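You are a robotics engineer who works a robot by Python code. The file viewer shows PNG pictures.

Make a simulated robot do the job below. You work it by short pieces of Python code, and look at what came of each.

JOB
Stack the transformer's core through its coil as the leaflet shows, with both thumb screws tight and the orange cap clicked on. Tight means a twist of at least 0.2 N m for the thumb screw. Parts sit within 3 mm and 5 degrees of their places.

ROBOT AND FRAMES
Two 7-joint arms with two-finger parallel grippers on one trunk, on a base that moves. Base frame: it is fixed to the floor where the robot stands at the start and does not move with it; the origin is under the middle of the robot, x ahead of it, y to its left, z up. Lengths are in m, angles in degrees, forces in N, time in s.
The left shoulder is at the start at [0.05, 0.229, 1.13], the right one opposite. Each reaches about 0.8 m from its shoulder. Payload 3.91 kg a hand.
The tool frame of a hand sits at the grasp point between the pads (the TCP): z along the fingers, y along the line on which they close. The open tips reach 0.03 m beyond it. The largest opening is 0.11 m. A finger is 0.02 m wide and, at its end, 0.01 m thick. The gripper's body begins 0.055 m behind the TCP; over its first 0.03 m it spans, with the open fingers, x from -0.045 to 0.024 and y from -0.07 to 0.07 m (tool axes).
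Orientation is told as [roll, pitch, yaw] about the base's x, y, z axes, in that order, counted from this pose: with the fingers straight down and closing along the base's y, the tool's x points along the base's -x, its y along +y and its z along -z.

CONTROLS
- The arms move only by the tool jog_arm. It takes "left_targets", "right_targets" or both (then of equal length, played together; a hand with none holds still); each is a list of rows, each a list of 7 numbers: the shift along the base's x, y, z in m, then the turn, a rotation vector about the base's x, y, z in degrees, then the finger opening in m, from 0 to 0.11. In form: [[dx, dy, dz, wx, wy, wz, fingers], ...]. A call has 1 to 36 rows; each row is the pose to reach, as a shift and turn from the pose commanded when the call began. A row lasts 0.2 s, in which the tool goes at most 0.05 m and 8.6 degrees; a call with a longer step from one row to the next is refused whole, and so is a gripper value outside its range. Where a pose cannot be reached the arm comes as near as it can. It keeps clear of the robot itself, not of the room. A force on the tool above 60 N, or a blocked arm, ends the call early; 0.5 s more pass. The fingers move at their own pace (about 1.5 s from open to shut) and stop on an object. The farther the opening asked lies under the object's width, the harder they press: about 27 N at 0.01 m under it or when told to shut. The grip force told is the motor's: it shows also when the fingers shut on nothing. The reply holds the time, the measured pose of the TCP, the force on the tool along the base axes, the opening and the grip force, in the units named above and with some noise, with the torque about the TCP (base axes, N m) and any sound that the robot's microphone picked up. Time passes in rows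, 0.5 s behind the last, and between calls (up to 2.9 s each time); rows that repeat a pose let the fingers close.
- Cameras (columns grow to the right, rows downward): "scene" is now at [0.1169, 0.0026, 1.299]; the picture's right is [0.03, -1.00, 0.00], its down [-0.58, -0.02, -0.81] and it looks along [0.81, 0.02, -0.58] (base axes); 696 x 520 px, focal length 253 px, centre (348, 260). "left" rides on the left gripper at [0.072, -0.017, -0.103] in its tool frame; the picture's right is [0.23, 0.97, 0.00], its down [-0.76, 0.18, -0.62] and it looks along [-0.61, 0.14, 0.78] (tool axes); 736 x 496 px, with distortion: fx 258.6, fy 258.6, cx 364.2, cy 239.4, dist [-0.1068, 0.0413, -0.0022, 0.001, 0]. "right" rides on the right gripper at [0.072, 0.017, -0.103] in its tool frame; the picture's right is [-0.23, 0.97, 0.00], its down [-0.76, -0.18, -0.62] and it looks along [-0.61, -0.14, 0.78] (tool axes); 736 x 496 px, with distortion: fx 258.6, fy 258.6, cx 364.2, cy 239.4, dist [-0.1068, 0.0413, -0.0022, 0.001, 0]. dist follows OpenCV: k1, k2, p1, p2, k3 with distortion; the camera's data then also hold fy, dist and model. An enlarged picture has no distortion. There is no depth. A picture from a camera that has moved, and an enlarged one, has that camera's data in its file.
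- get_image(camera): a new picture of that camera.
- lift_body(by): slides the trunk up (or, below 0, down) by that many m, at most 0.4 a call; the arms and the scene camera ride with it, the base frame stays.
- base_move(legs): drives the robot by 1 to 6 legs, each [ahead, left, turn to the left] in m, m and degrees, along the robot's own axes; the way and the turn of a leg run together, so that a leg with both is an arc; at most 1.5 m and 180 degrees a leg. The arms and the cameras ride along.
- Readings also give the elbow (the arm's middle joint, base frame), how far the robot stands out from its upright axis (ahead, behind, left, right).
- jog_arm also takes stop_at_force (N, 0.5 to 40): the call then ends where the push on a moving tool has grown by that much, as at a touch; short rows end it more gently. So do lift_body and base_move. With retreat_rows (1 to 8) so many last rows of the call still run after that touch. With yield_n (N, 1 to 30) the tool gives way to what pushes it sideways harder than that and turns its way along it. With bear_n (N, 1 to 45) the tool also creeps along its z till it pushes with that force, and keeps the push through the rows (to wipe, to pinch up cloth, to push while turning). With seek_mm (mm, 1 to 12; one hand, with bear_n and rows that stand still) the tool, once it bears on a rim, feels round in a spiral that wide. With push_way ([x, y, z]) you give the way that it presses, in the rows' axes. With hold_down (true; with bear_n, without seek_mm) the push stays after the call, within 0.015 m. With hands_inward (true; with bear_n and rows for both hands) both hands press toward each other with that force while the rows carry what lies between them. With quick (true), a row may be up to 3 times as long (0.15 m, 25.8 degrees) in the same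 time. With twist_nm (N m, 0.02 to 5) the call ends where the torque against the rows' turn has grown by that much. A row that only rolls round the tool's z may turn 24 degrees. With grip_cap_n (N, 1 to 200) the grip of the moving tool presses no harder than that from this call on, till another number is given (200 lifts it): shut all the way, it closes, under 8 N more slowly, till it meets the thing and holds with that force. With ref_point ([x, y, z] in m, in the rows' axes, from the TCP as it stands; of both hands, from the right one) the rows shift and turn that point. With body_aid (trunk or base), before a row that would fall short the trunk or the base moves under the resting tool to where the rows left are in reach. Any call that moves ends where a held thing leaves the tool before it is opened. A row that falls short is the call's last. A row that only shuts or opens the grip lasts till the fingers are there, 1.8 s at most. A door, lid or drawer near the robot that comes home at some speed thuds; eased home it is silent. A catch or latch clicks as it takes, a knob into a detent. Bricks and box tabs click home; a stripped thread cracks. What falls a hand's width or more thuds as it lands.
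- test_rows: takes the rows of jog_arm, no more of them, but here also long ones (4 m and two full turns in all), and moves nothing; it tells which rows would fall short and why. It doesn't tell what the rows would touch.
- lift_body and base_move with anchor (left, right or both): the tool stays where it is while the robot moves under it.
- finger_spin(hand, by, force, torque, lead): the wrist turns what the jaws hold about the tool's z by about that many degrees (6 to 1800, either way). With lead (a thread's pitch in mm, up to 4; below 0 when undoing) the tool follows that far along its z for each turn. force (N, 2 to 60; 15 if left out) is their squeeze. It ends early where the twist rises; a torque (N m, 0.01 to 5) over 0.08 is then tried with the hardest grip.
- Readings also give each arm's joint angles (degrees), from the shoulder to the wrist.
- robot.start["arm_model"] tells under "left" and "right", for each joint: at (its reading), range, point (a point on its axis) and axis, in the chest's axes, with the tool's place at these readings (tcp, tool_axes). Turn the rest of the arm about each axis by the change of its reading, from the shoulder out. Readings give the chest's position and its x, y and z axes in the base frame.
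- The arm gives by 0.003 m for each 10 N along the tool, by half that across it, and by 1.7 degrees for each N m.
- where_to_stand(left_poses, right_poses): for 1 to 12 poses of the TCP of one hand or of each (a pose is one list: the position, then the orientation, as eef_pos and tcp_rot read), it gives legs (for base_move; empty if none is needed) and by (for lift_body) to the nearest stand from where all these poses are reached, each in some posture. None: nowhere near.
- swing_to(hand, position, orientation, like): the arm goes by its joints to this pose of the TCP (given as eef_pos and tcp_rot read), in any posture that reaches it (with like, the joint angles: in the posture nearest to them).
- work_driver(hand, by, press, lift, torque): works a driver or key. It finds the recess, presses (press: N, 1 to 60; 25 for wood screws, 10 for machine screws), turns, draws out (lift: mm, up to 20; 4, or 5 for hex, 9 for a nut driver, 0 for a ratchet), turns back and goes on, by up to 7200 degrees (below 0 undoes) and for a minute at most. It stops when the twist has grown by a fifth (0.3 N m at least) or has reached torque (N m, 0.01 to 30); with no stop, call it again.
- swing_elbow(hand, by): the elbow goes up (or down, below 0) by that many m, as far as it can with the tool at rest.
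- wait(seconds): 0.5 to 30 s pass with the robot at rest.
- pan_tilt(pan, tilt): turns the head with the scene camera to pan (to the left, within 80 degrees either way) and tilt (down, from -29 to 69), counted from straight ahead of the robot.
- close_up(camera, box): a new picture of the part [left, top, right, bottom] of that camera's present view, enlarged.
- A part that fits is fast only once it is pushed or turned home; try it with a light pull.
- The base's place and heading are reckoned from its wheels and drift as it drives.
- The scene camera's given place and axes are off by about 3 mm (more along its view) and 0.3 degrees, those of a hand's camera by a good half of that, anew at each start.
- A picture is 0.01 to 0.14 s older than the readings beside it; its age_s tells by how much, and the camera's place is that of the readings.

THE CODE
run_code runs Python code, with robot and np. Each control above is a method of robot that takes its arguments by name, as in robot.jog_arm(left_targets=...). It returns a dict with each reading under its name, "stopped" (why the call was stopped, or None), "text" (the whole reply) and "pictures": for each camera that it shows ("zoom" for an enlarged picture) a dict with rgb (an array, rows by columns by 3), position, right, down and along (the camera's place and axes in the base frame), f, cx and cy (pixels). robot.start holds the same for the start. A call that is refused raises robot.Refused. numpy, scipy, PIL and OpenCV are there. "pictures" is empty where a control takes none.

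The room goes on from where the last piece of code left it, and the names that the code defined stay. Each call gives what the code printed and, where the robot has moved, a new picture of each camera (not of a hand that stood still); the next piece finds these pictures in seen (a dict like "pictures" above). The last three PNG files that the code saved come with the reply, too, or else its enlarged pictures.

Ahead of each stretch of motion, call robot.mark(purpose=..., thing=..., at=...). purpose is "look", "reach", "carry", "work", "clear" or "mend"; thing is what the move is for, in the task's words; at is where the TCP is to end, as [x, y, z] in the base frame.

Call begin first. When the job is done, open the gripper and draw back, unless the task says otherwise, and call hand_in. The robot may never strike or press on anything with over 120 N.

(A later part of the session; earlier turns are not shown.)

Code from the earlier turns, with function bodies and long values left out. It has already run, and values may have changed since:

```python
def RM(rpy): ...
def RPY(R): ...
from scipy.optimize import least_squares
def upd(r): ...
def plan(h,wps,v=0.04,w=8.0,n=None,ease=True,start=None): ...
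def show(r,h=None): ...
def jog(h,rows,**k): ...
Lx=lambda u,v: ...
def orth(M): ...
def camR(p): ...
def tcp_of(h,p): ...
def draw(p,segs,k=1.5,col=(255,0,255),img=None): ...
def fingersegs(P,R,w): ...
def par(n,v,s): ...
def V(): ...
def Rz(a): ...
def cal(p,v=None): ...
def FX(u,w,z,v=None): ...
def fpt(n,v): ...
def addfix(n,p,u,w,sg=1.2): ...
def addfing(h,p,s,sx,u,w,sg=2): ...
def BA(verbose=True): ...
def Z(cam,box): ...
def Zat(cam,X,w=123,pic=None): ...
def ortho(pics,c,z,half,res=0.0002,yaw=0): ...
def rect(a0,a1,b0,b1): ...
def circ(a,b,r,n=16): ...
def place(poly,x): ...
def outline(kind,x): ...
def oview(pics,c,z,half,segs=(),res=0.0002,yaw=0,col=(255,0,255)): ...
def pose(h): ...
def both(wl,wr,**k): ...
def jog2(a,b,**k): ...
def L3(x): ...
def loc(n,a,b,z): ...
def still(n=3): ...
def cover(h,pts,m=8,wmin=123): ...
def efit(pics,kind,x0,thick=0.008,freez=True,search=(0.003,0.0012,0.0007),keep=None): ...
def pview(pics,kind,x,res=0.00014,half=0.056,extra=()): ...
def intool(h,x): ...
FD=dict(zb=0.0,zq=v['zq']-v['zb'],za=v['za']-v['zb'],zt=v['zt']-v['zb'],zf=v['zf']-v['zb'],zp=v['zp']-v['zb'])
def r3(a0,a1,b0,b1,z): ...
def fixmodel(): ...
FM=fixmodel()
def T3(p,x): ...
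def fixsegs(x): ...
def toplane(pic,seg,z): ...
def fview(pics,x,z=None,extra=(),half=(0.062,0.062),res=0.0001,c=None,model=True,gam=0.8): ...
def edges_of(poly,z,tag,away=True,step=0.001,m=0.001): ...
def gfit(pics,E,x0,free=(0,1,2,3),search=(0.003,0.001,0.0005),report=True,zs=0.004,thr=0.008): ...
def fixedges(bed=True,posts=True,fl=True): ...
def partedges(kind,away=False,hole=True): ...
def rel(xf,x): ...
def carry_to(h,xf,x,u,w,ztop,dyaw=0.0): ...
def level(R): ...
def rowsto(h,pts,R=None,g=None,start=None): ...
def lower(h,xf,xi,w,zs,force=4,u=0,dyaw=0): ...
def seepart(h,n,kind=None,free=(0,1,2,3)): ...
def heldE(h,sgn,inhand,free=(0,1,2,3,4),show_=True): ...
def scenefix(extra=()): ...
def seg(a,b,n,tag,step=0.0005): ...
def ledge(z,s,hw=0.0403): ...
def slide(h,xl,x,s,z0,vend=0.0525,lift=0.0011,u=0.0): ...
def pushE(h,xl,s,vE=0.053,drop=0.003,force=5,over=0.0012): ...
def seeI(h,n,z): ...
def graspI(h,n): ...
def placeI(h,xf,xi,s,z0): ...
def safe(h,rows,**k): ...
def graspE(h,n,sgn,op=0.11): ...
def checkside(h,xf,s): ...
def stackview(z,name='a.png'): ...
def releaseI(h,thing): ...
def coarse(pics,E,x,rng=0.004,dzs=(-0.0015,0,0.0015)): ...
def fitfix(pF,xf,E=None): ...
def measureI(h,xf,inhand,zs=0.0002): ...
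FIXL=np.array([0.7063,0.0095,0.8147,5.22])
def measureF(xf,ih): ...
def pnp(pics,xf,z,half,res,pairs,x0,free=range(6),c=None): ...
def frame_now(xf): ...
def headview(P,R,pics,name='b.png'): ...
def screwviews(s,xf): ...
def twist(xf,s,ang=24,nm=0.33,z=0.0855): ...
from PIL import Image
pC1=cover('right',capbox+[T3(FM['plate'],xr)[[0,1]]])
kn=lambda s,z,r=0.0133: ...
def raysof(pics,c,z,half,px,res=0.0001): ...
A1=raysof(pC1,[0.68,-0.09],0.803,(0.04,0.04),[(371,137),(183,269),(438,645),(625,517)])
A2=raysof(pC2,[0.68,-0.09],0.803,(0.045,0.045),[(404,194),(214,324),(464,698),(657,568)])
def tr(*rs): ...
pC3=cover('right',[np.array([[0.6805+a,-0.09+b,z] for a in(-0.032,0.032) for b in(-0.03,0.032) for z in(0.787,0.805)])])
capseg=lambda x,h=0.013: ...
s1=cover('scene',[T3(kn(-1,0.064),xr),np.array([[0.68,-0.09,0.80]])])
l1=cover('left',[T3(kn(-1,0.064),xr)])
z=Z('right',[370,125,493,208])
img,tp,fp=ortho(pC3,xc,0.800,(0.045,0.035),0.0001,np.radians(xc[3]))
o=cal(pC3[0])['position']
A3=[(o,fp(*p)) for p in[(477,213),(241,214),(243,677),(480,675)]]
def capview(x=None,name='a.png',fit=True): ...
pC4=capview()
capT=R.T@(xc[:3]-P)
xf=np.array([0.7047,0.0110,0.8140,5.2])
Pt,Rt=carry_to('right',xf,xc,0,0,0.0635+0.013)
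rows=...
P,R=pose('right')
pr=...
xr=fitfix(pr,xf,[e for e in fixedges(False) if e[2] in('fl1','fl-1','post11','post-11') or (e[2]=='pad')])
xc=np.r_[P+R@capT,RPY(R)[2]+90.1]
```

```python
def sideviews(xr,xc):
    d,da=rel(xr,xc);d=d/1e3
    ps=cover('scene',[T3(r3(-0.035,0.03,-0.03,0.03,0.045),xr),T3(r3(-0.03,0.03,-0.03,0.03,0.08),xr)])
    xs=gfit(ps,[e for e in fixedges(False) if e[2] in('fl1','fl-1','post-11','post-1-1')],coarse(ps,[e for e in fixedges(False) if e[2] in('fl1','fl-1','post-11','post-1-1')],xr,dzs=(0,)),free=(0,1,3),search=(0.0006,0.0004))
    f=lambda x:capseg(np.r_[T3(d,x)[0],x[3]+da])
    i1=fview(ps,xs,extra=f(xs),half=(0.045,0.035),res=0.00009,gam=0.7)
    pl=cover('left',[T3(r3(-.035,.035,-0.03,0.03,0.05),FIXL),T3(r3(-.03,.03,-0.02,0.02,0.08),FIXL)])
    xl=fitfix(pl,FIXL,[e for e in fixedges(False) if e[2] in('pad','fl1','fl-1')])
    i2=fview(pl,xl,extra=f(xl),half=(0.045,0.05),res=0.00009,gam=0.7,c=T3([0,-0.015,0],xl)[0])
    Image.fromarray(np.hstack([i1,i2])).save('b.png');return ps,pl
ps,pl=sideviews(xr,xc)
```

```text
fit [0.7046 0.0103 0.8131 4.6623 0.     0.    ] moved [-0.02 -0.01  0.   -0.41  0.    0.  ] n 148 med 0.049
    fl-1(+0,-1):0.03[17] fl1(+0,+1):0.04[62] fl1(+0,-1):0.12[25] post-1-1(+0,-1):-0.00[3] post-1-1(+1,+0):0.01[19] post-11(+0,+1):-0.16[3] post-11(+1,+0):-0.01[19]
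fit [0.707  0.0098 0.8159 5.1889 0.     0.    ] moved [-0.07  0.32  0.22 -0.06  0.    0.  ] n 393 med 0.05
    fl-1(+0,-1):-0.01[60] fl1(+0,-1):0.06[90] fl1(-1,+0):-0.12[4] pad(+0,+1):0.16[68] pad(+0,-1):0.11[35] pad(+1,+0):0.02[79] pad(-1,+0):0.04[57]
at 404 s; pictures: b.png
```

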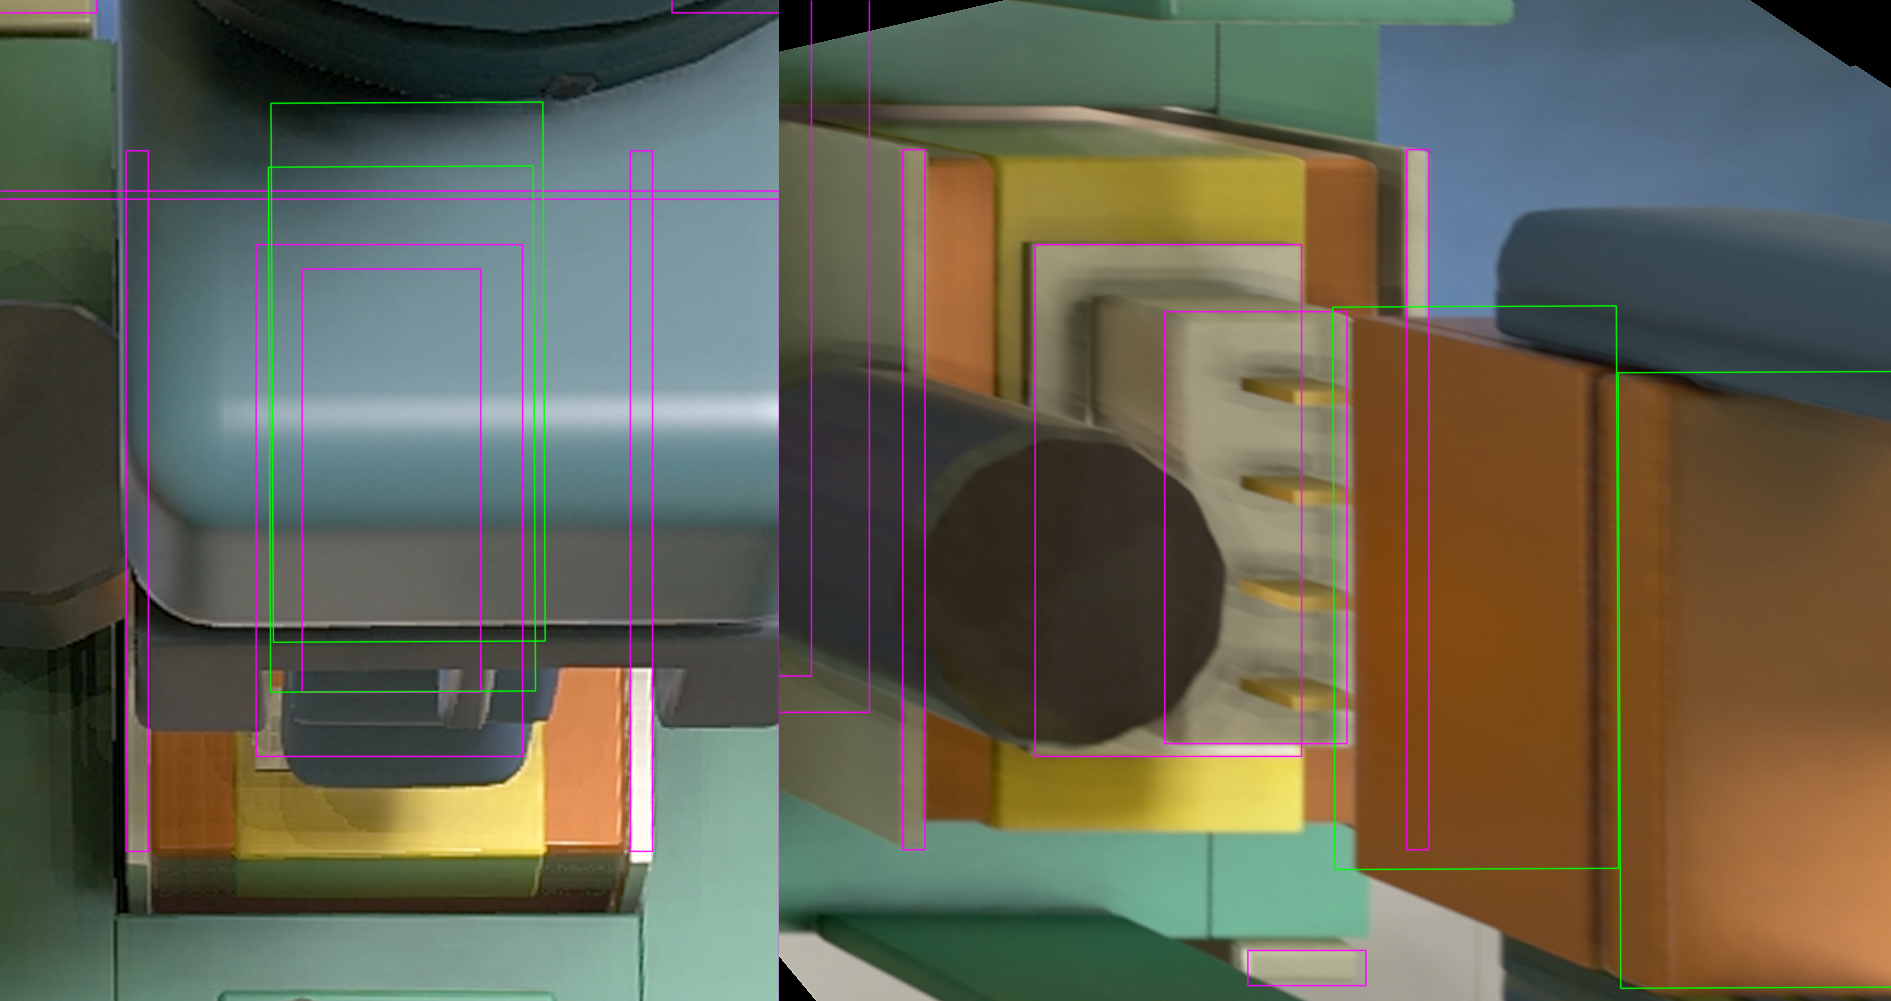

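```python
P,R=pose('right');Pt,Rt=carry_to('right',xr,xc,0.0001,0.0001,0.0485+0.0125);Rt=level(Rt);print(Pt,RPY(Rt))
robot.mark(purpose='carry',thing='orange cap',at=L3(Pt))
rows=rowsto('right',[np.r_[Pt[:2],Pt[2]+d] for d in(0.012,0.008,0.006,0.004,0.002,0.0,-0.001)],Rt,g=0.0,start=(P,R))
r=safe('right',rows,stop_at_force=5);print([l for l in r['text'].split('\n') if 'sound' in l.lower()])
def capmeas():
    global xr,xc,pr
    P,R=pose('right')
    pr=cover('right',[T3(FM['pad'],xf),T3(FM['fl1'],xf),T3(FM['fl-1'],xf),T3(FM['post11'],xf),T3(FM['post-11'],xf),np.array([P+R@[a,b,z] for a in(-0.014,0.014) for b in(-0.026,0.026) for z in(0.022,0.04)])])
    xr=fitfix(pr,xr,[e for e in fixedges(False) if e[2] in('fl1','post11','post-11') or (e[2]=='pad' and e[1][1]>0.5)])
    xc=np.r_[P+R@capT,RPY(R)[2]+90.1];print(P,RPY(R),rel(xr,xc))
    Image.fromarray(fview(pr,xr,extra=capseg(xc,0.0125),gam=0.7)).save('a.png')
capmeas();ps,pl=sideviews(xr,xc)
```

```text
[0.7049 0.0095 0.8986] [  0.       0.     -85.0243]
right [0.7043, 0.008, 0.9028] [0.1, -0.5, -85.0] F [0.1, -2.2, -1.1] T [-0.06, 0.03, 0.05] w 0.0443 gf 26.4 q [64.6, 19.5, -89.2, 116.7, -114.9, 94.2, 5.4]
t 405.7 stopped stopped in row 7 (right hand): the force on the tool changed by as much as was asked; the commanded pose now lies on the row's line, as far along as the tool got
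["right joints allow a turn about the tool's z of: [180.0, -180.0]", "stopped in row 7 (right hand): the force on the tool changed by as much as was asked; the commanded pose now lies on the row's line, as far along as the tool got"]
[]
fit [0.7022 0.0094 0.8105 4.9464 0.     0.    ] moved [-0.16 -0.36 -0.56 -0.3   0.    0.  ] n 225 med 0.024
    fl1(+0,-1):-0.01[61] pad(+0,+1):-0.02[116] post-11(+0,-1):-0.23[6] post-11(-1,+0):-0.01[23] post11(+1,+0):-0.02[19]
[0.7047 0.0109 0.903 ] [  0.2032  -0.3439 -85.174 ] (array([ 2.3 ,  0.86, 67.97]), np.float64(-0.02))
fit [0.7052 0.012  0.8105 4.6365 0.     0.    ] moved [ 0.26  0.15  0.   -0.31  0.    0.  ] n 129 med 0.036
    fl-1(+0,-1):0.01[11] fl1(+0,+1):-0.02[62] fl1(+0,-1):-0.06[18] post-1-1(+1,+0):-0.01[19] post-11(+1,+0):0.00[19]
fit [0.7071 0.0096 0.8159 4.8653 0.     0.    ] moved [-0.04  0.31  0.22 -0.38  0.    0.  ] n 409 med 0.045
    fl-1(+0,-1):-0.04[7] fl1(+0,-1):0.03[89] fl1(-1,+0):-0.09[4] pad(+0,+1):0.22[65] pad(+0,-1):0.00[164] pad(+1,+0):0.00[65] pad(-1,+0):0.02[15]
at 406 s; pictures: scene, right, a.png, b.png
```

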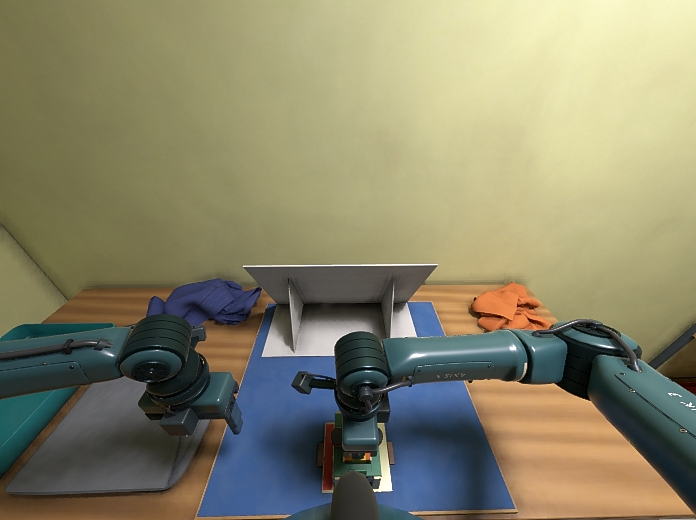

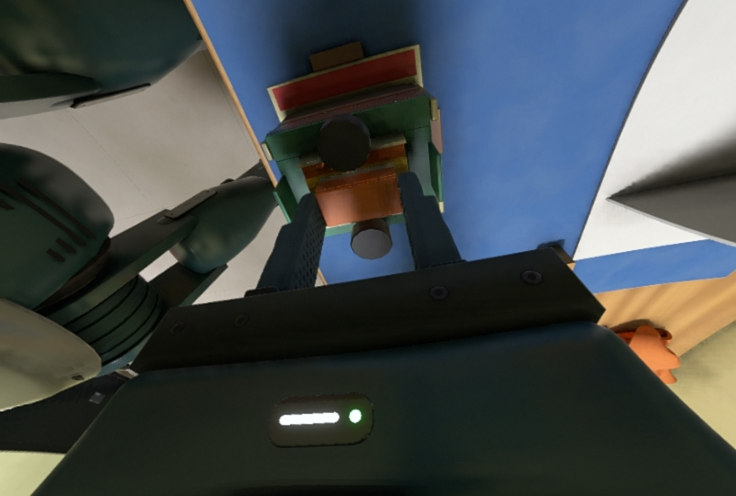

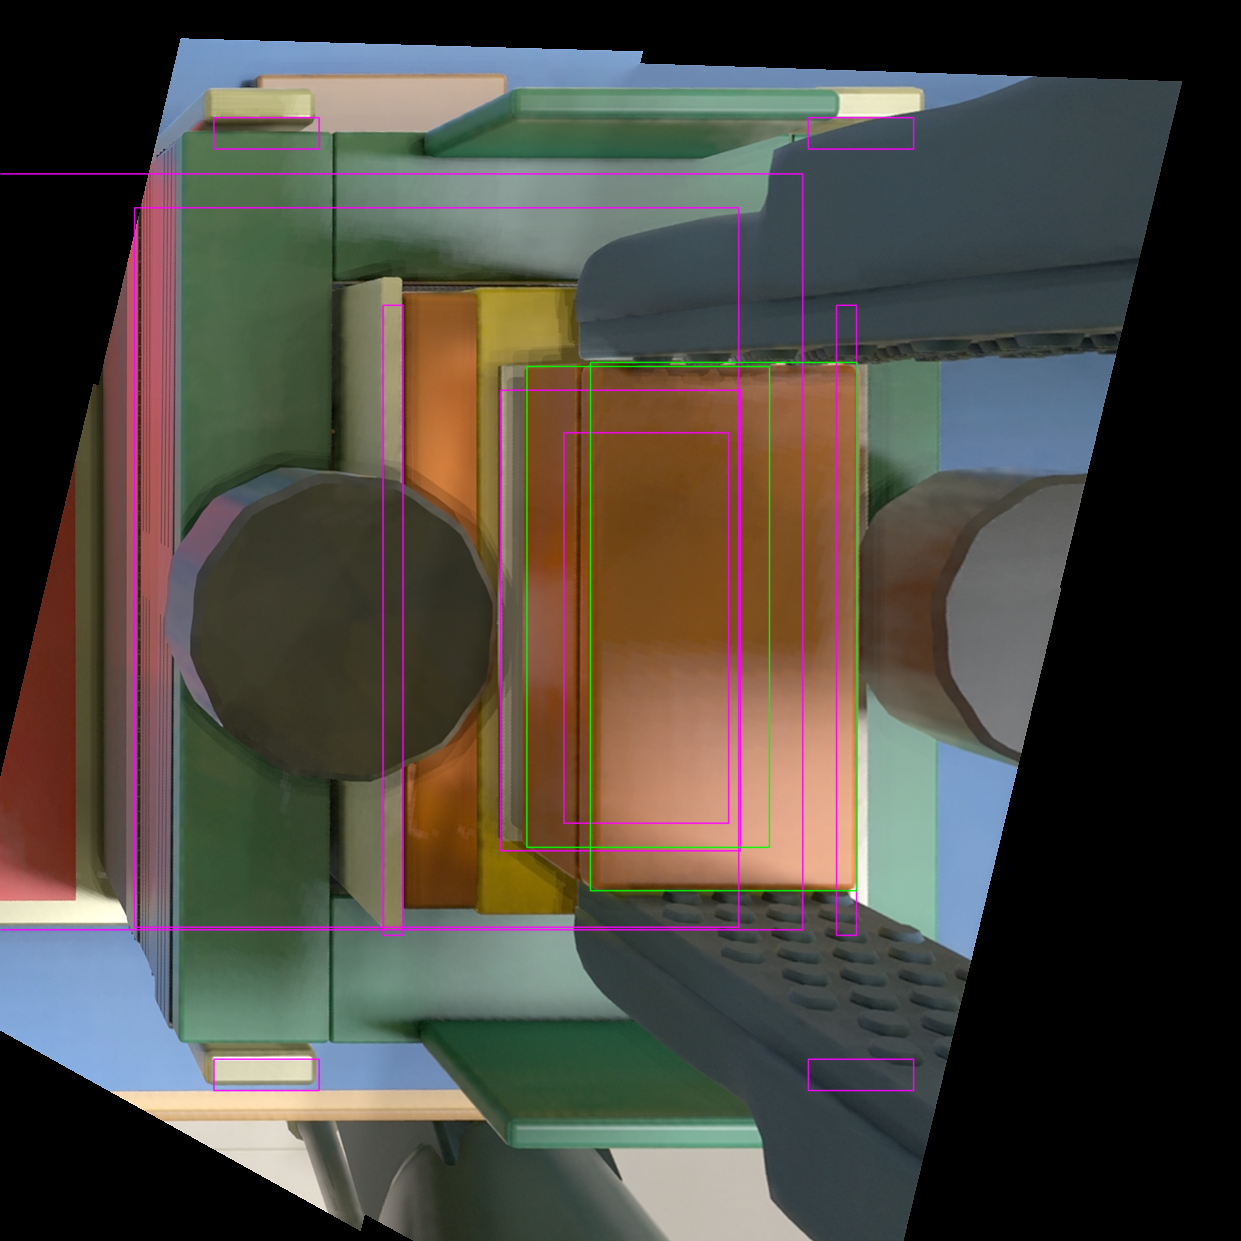

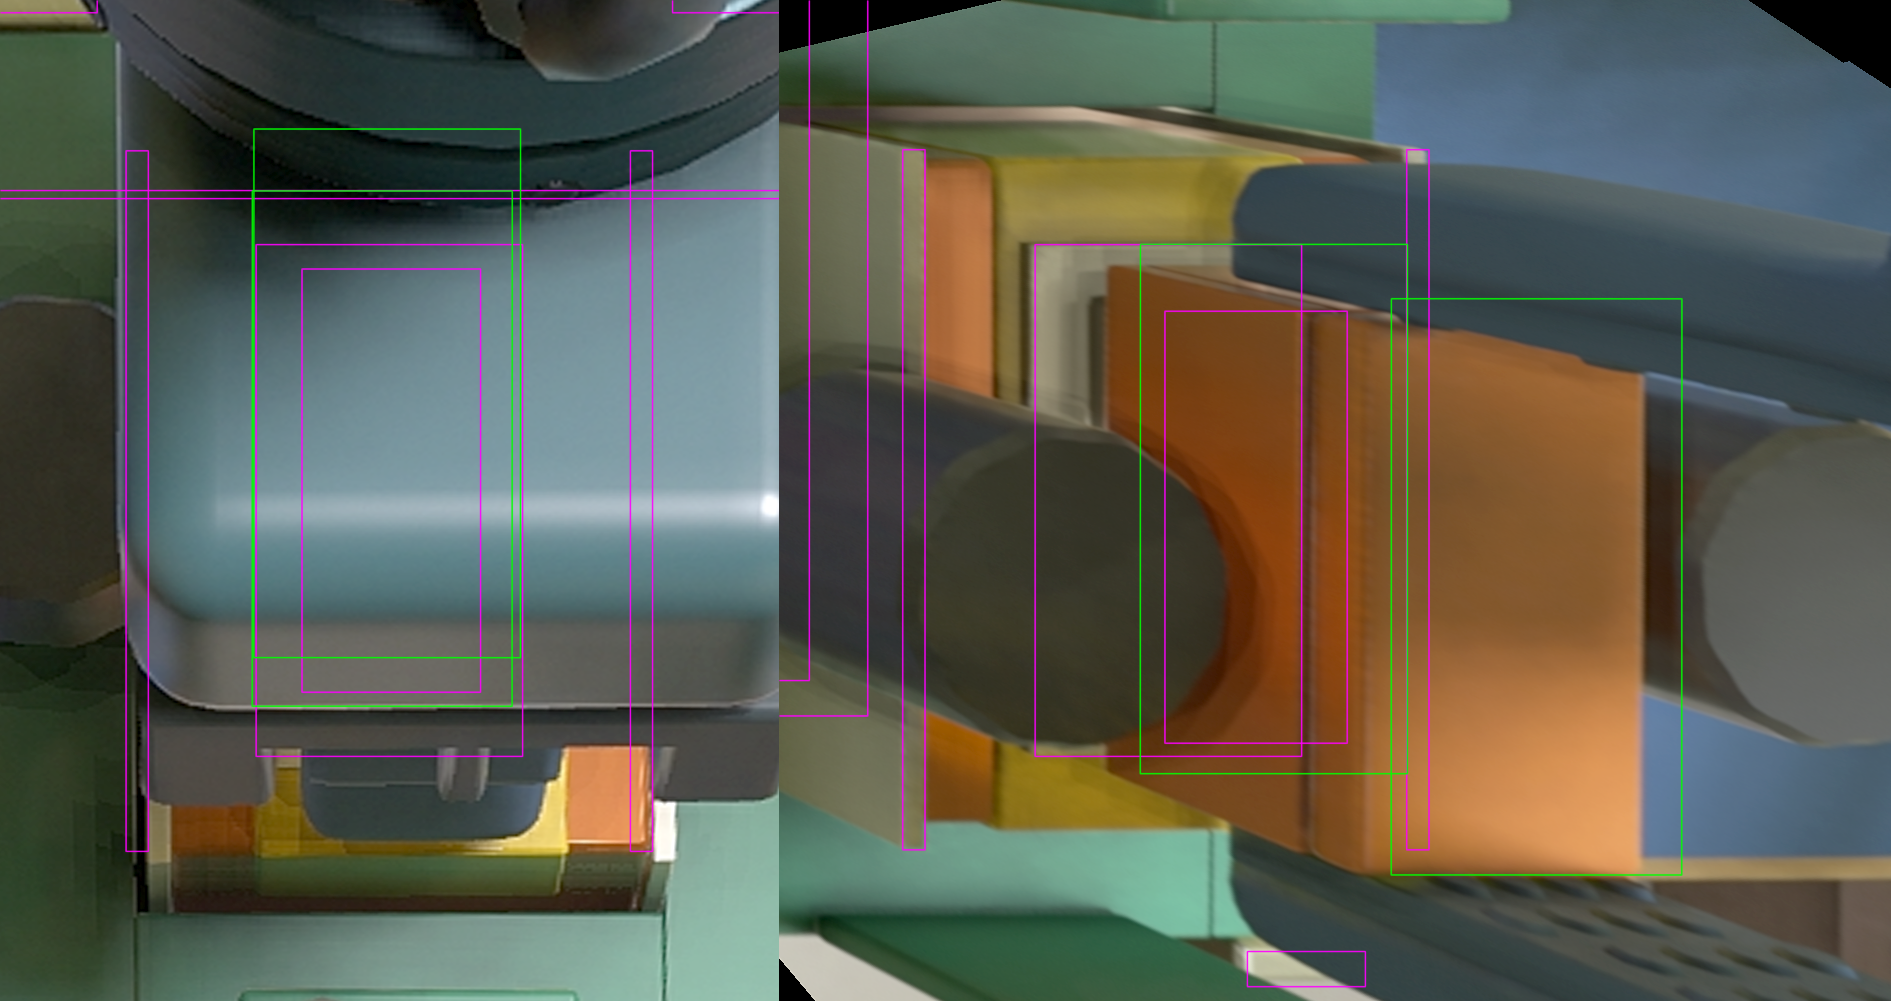

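```python
print(r['text'])
E=[e for e in fixedges(False) if e[2] in('fl1','post11','post-11') or (e[2]=='pad' and e[1][1]>0.5)]
img,tp,fp=ortho(pr,xr,xr[2]+FD['za'],(0.062,0.062),0.0001,np.radians(xr[3]));o=cal(pr[0])['position']
obs=[((204,89),(0.0527,0.0379,0.0363)),((314,89),(0.0527,0.0265,0.0363)),((924,88),(0.0527,-0.0379,0.0363)),((208,1082),(-0.0527,0.0379,0.0363)),((315,1082),(-0.0527,0.0265,0.0363)),((382,277),(0.0315,0.0237,0.0484)),((500,365),(0.023,0.012,0.0485)),((500,839),(-0.023,0.012,0.0485))]
def rs(x):
    return np.concatenate([(tp(toplane(pr[0],T3(p,x),xr[2]+FD['za']))[0]-q) for q,p in obs])
s=least_squares(rs,np.array([0.7044,0.0103,0.8135,5.1]),x_scale=[1e-3,1e-3,1e-3,1]);print(s.x,s.fun.round(1))
xr=gfit(pr,E,s.x,search=(0.0004,0.0003));print(rel(xr,xc))
Image.fromarray(fview(pr,xr,extra=capseg(xc,0.0125),gam=0.7)).save('a.png')
d,da=rel(xr,xc);xl=fitfix(pl,FIXL,[e for e in fixedges(False) if e[2] in('pad','fl1')])
Image.fromarray(fview(pl,xl,extra=capseg(np.r_[T3(d/1e3,xl)[0],xl[3]+da],0.0125),half=(0.045,0.05),res=0.00009,gam=0.7,c=T3([0,-0.015,0],xl)[0])).save('b.png')
```

```text
time: 405.7
left_eef_pos: [0.6897, 0.249, 0.9302]
left_tcp_rot: [0.2, -0.4, -175.0]
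left_contact_force: [-0.3, 0.1, -0.4]
left_torque: [0.01, 0.01, -0.03]
left_gripper_width: 0.0699
left_gripper_force: 0.0
left_joint angles: [76.5, 64.7, -96.3, 134.2, 73.2, -80.8, -108.0]
left_elbow: [0.5553, 0.5153, 1.1726]
right_eef_pos: [0.7043, 0.008, 0.9028]
right_tcp_rot: [0.1, -0.5, -85.0]
right_contact_force: [0.1, -2.2, -1.1]
right_torque: [-0.06, 0.03, 0.05]
right_gripper_width: 0.0443
right_gripper_force: 26.4
right_joint angles: [64.6, 19.5, -89.2, 116.7, -114.9, 94.2, 5.4]
right_elbow: [0.7402, -0.2892, 1.0838]
right joints allow a turn about the tool's z of: [180.0, -180.0]
trunk travel left (down, up): [-0.43, 0.073]
robot x, y, heading: [0.3978, 0.0027, 3.9]
stands out: [0.409, 0.295, 0.559, 0.365]
chest position: [0.3976, 0.0007, 1.2091]
chest axes: [[0.9974, 0.0718, -0.0001], [-0.0718, 0.9974, 0.0002], [0.0001, -0.0002, 1.0]]
head pan, tilt: [0.0, 35.0]
stopped in row 7 (right hand): the force on the tool changed by as much as was asked; the commanded pose now lies on the row's line, as far along as the tool got
[0.7045 0.0111 0.8141 4.9796] [ 2.9 -0.8  0.5 -0.8 -1.5 -0.2 -0.6  1.4  0.1  1.3 -2.1  1.2  0.3  0.2
  0.5 -2.3]
fit [0.7045 0.0111 0.8142 5.0557 0.     0.    ] moved [0.01 0.01 0.13 0.08 0.   0.  ] n 230 med 0.048
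    fl1(+0,-1):0.07[59] fl1(+1,+0):0.12[2] fl1(-1,+0):0.15[4] pad(+0,+1):0.04[115] post-11(+0,-1):-0.03[6] post-11(-1,+0):0.00[22] post11(+0,-1):0.01[3] post11(+1,+0):0.06[19]
(array([-0.1 , -0.61, 64.25]), np.float64(-0.13))
fit [0.7071 0.0098 0.816  4.833  0.     0.    ] moved [-0.02  0.43  0.29 -0.42  0.    0.  ] n 401 med 0.042
    fl1(+0,-1):0.03[90] fl1(-1,+0):-0.09[4] pad(+0,+1):0.22[65] pad(+0,-1):0.00[164] pad(+1,+0):0.00[64] pad(-1,+0):0.01[14]
at 406 s; pictures: a.png, b.png
```

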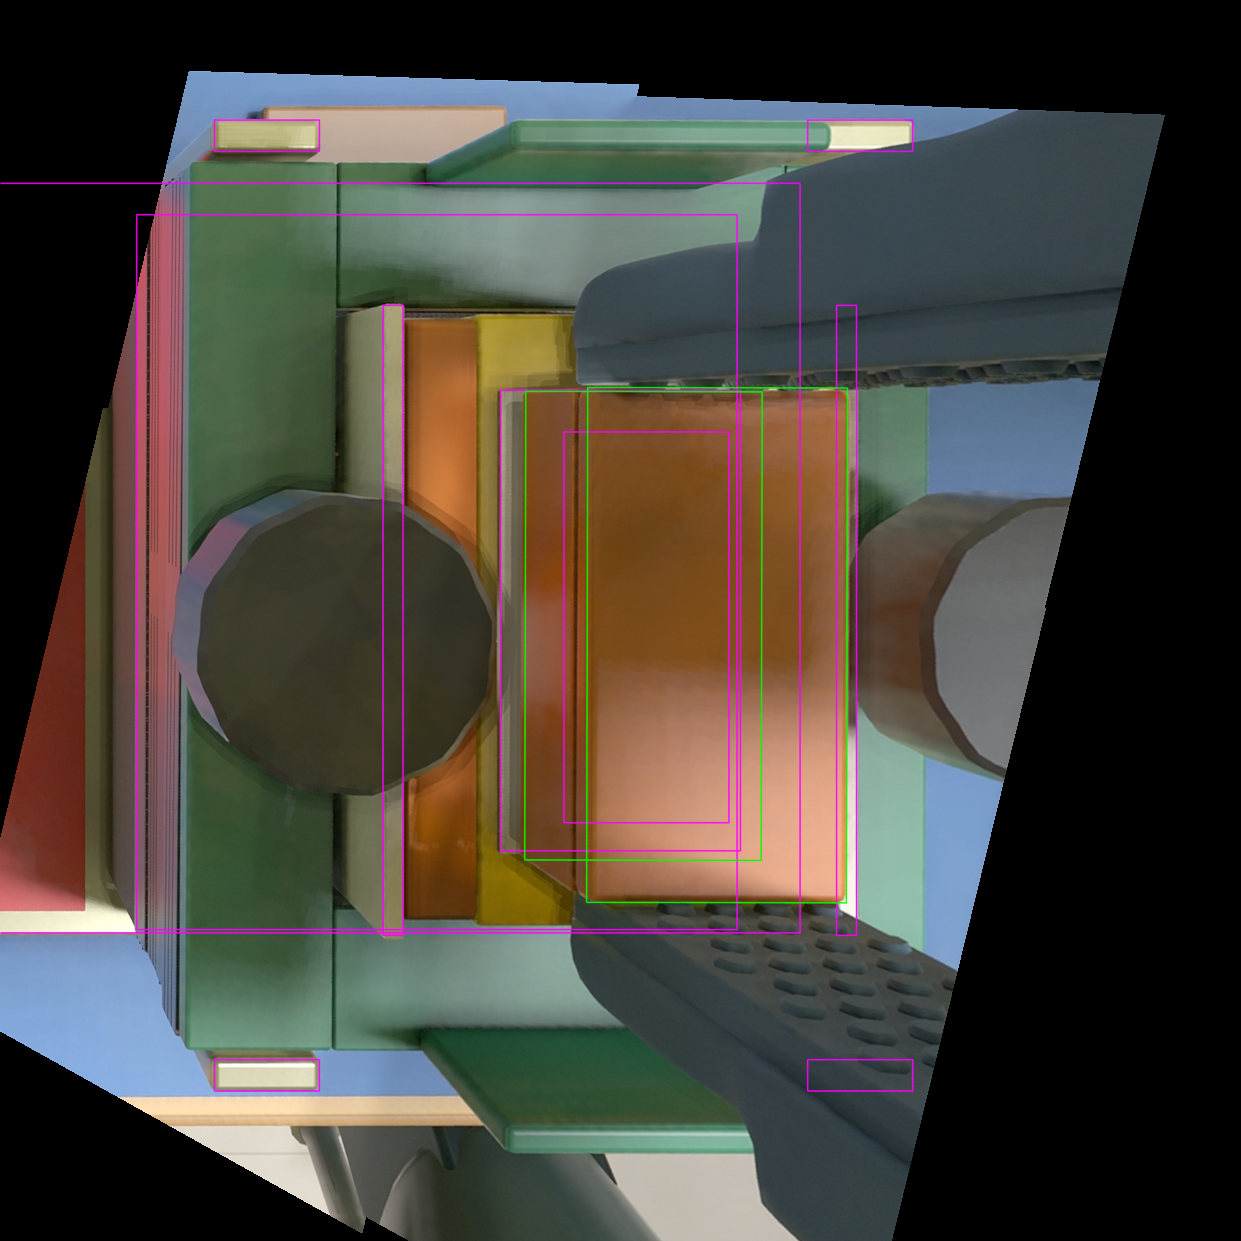

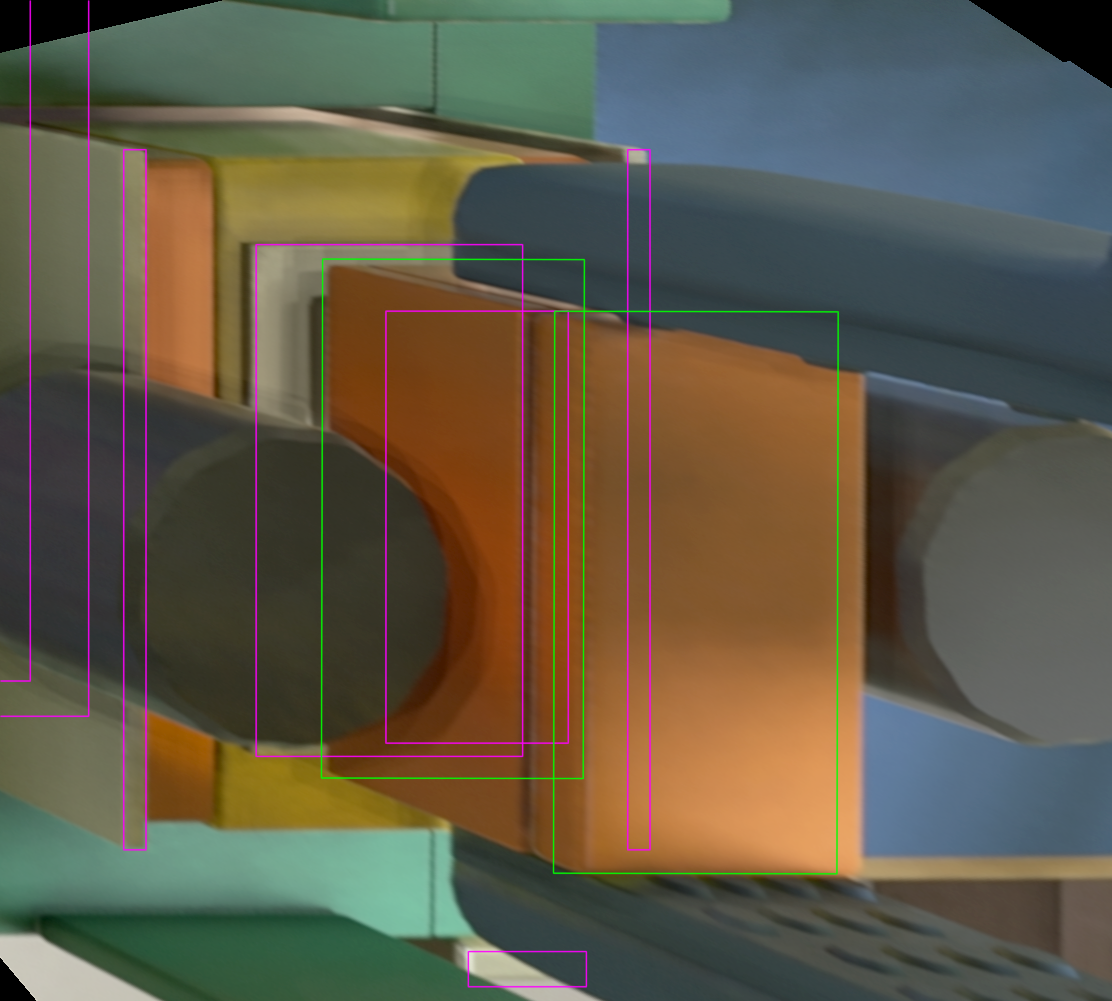

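```python
P,R=pose('right')
robot.mark(purpose='work',thing='orange cap',at=L3(P-[0,0,0.0036]))
r=jog('right',[[0,-0.0003,0,0,0,0,0.0]]*6,bear_n=25);print(r['text'])
def capmeas():
    global xr,xc,pr,pl,xl
    P,R=pose('right')
    pr=cover('right',[T3(FM['pad'],xf),T3(FM['fl1'],xf),T3(FM['fl-1'],xf),T3(FM['post11'],xf),T3(FM['post-11'],xf),np.array([P+R@[a,b,z] for a in(-0.014,0.014) for b in(-0.026,0.026) for z in(0.022,0.04)])])
    E=[e for e in fixedges(False) if e[2] in('fl1','post11','post-11')]
    xr=gfit(pr,E,xr,search=(0.0012,0.0006,0.0003))
    xc=np.r_[P+R@capT,RPY(R)[2]+90.1];print(P,RPY(R),rel(xr,xc))
    Image.fromarray(fview(pr,xr,extra=capseg(xc,0.0125),gam=0.7)).save('a.png')
    pl=cover('left',[T3(r3(-.035,.035,-0.03,0.03,0.05),FIXL),T3(r3(-.03,.03,-0.02,0.02,0.08),FIXL)])
    Image.fromarray(fview(pl,xl,half=(0.045,0.05),res=0.00009,gam=0.7,c=T3([0,-0.015,0],xl)[0])).save('b.png')
capmeas()
```

```text
right [0.7051, 0.0082, 0.8993] [0.0, -0.3, -84.9] F [-3.1, -9.4, 24.9] T [-0.14, 0.15, -0.03] w 0.0443 gf 27.0 q [64.2, 19.6, -89.5, 116.2, -115.4, 93.6, 4.8]
t 407.1 stopped None
["right joints allow a turn about the tool's z of: [180.0, -180.0]", 'heard: snap']
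time: 407.1
left_eef_pos: [0.6904, 0.2497, 0.93]
left_tcp_rot: [0.2, -0.3, -175.0]
left_contact_force: [0.5, 0.1, -0.3]
left_mean force: [0.18, 0.11, -0.01]
left_torque: [-0.02, 0.0, -0.01]
left_gripper_width: 0.0699
left_gripper_force: 0.0
left_joint angles: [76.4, 64.7, -96.4, 134.1, 73.1, -80.7, -108.0]
left_elbow: [0.5553, 0.5153, 1.1726]
right_eef_pos: [0.7051, 0.0082, 0.8993]
right_tcp_rot: [0.0, -0.3, -84.9]
right_contact_force: [-3.1, -9.4, 24.9]
right_mean force: [-2.37, -7.06, 20.92]
right_torque: [-0.14, 0.15, -0.03]
right_gripper_width: 0.0443
right_gripper_force: 27.0
right_joint angles: [64.2, 19.6, -89.5, 116.2, -115.4, 93.6, 4.8]
right_elbow: [0.7413, -0.2914, 1.0816]
right joints allow a turn about the tool's z of: [180.0, -180.0]
trunk travel left (down, up): [-0.43, 0.073]
robot x, y, heading: [0.3978, 0.0027, 3.9]
stands out: [0.408, 0.295, 0.559, 0.366]
chest position: [0.3978, -0.0004, 1.2103]
chest axes: [[0.9974, 0.0718, 0.0016], [-0.0718, 0.9974, 0.0007], [-0.0016, -0.0008, 1.0]]
head pan, tilt: [0.0, 35.0]
heard: snap
fit [0.7045 0.0119 0.8137 5.0783 0.     0.    ] moved [ 0.    0.83 -0.47  0.02  0.    0.  ] n 114 med 0.028
    fl1(+0,-1):0.03[57] fl1(+1,+0):0.14[2] fl1(-1,+0):0.13[4] post-11(+0,-1):-0.05[6] post-11(-1,+0):-0.02[23] post11(+0,-1):-0.09[3] post11(+1,+0):-0.00[19]
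[0.7046 0.0111 0.8982] [  0.0908  -0.1768 -84.9995] (array([-0.3 , -1.11, 59.94]), np.float64(0.02))
at 407 s; pictures: scene, right, a.png, b.png
```

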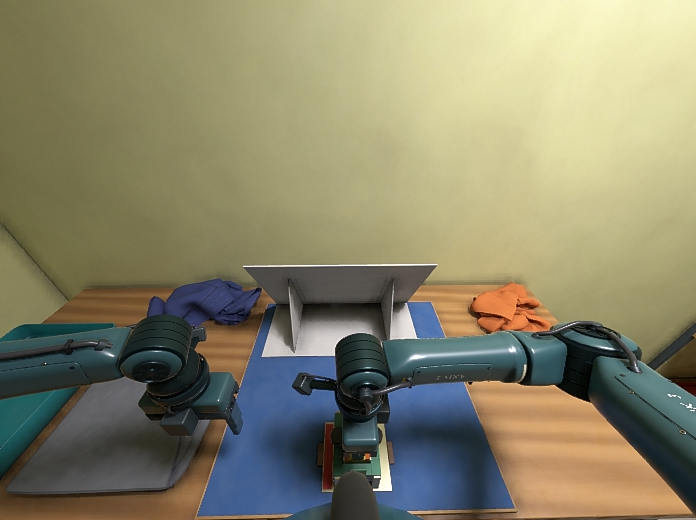

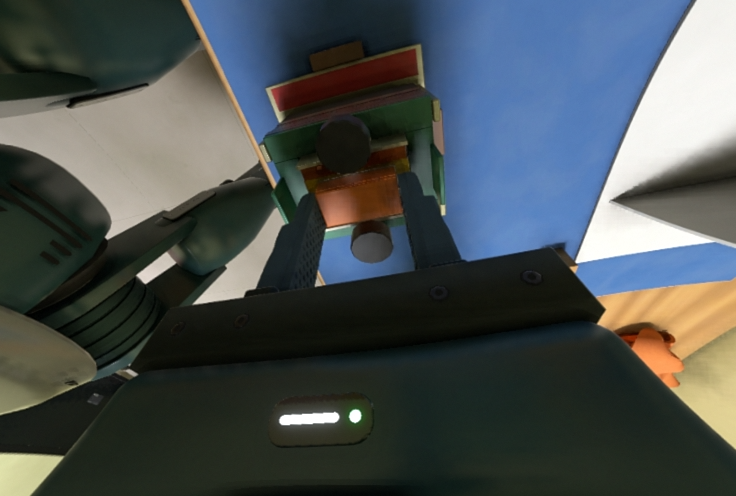

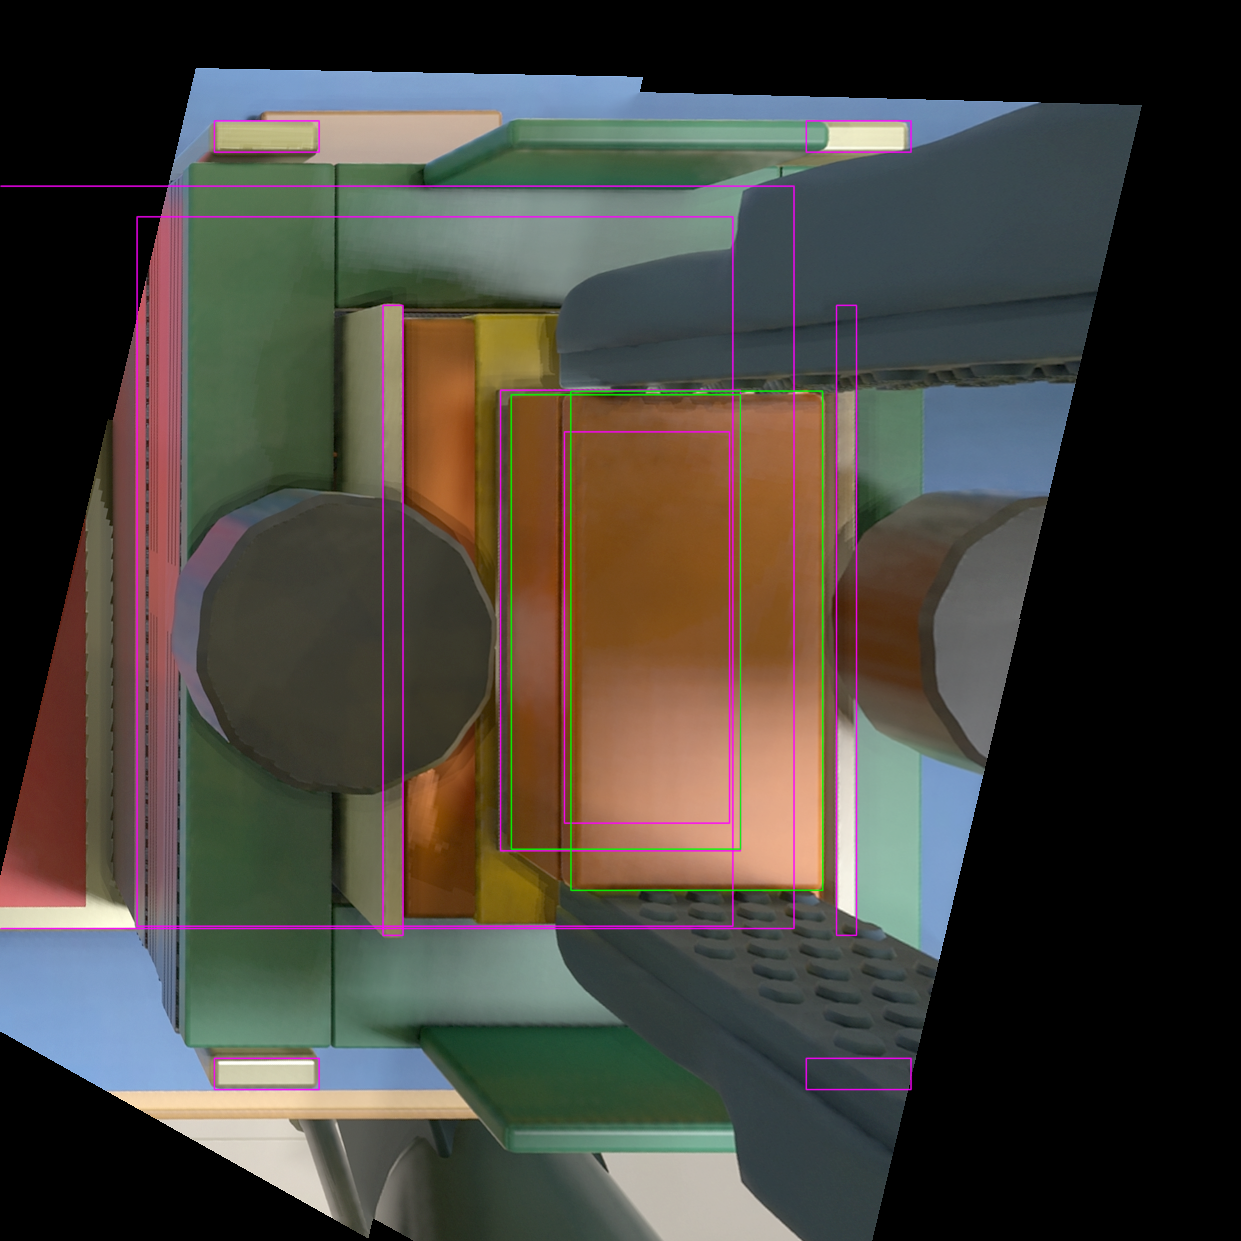

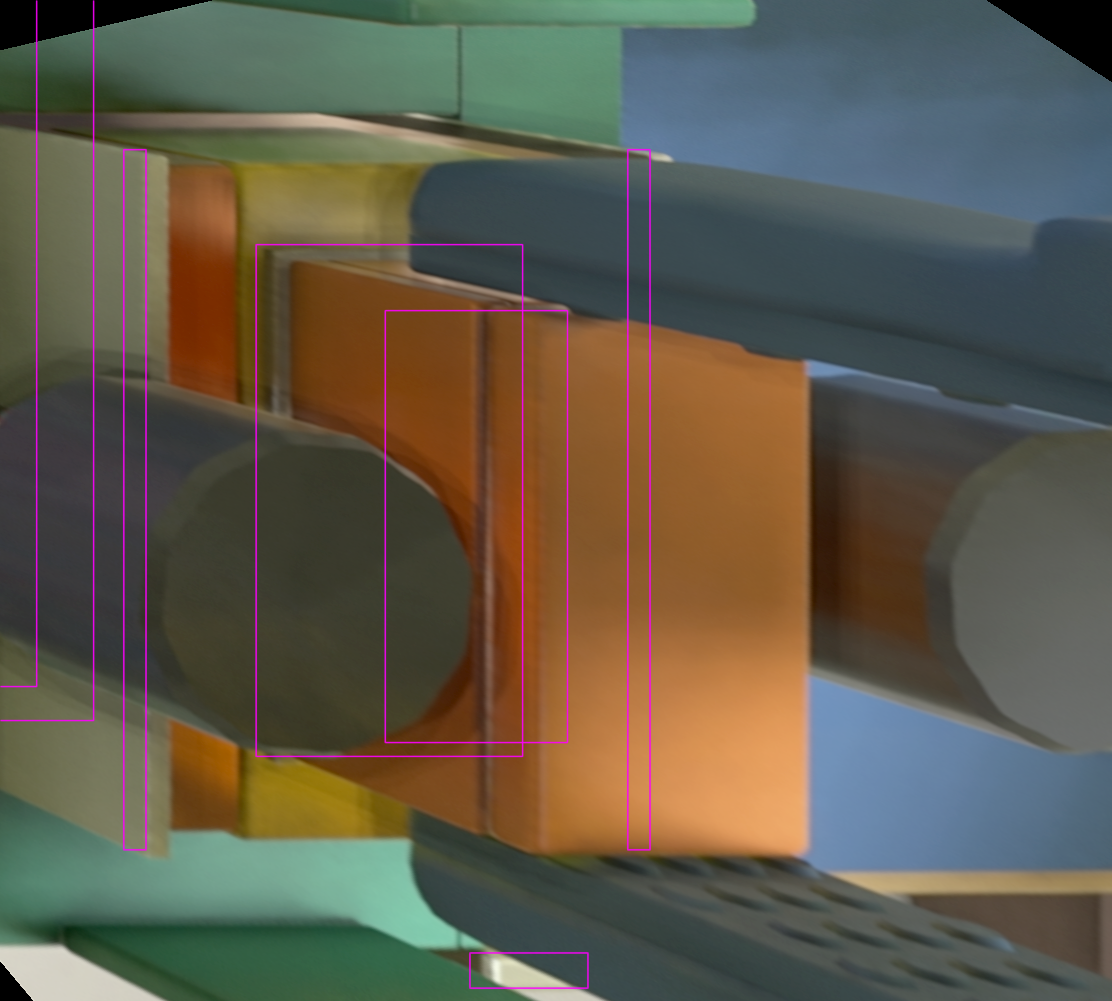

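```python
q=robot.get_image(camera='right');print(q['text'][:1500]);print([k for k in q])
```

```text
taken
['stopped', 'text', 'taken', 'pictures']
at 407 s; pictures: none, as the robot has not moved
```

```python
r=upd(robot.wait(seconds=0.5));show(r,'right');print(r.get('right_mean force'))
```

```text
right [0.7051, 0.0082, 0.8993] [0.0, -0.3, -84.9] F [-3.0, -8.7, 24.2] T [-0.13, 0.2, 0.01] w 0.0443 gf 27.2 q [64.2, 19.6, -89.5, 116.2, -115.4, 93.7, 4.8]
t 407.6 stopped None
[-3.25, -7.87, 24.47]
at 408 s; pictures: scene
```

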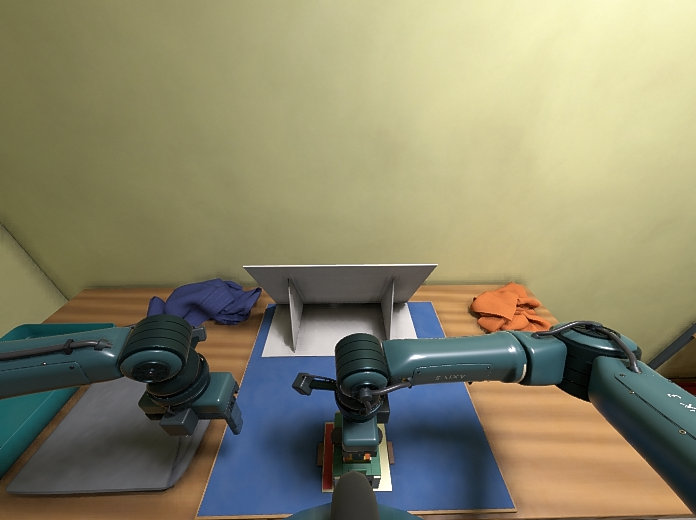

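```python
P,R=pose('right')
robot.mark(purpose='work',thing='orange cap',at=L3(P+[0,0,0.0005]))
r=jog('right',[[0,0,z,0,0,0,0.0] for z in(0.002,0.004,0.0055,0.0055)]);print(r.get('right_mean force'))
fz=float(np.array(r['right_contact_force'])[2]);k=(24.5-fz)/0.0055;dz=float(np.clip((fz+3.0)/k,0,0.005));print('k',k,'dz',dz)
r=jog('right',[[0,0,z,0,0,0,0.0] for z in(dz*0.5,dz*0.8,dz,dz,dz)]);print(r.get('right_mean force'))
capmeas()
```

```text
right [0.7052, 0.0082, 0.8993] [0.1, -0.3, -84.9] F [-2.2, -5.9, 11.6] T [-0.12, 0.11, -0.03] w 0.0443 gf 26.8 q [64.3, 19.6, -89.5, 116.3, -115.4, 93.7, 4.9]
t 408.5 stopped None
["right joints allow a turn about the tool's z of: [180.0, -180.0]"]
None
k 2345.4545454545455 dz 0.005
right [0.7052, 0.0083, 0.8993] [-0.1, -0.3, -84.8] F [-2.7, -3.4, -2.8] T [0.0, -0.04, 0.0] w 0.0443 gf 27.0 q [64.3, 19.6, -89.5, 116.5, -115.3, 93.7, 5.0]
t 409.6 stopped None
["right joints allow a turn about the tool's z of: [180.0, -180.0]"]
[-2.05, -3.01, -3.03]
fit [0.7045 0.012  0.8137 5.0824 0.     0.    ] moved [-0.04  0.04 -0.02  0.    0.    0.  ] n 113 med 0.021
    fl1(+0,-1):0.02[56] fl1(+1,+0):0.14[2] fl1(-1,+0):0.14[4] post-11(+0,-1):-0.07[6] post-11(-1,+0):-0.02[23] post11(+0,-1):-0.09[3] post11(+1,+0):-0.05[19]
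[0.7046 0.0112 0.8982] [  0.0265  -0.2408 -84.9983] (array([-0.28, -1.1 , 59.96]), np.float64(0.02))
at 410 s; pictures: scene, a.png, b.png
```

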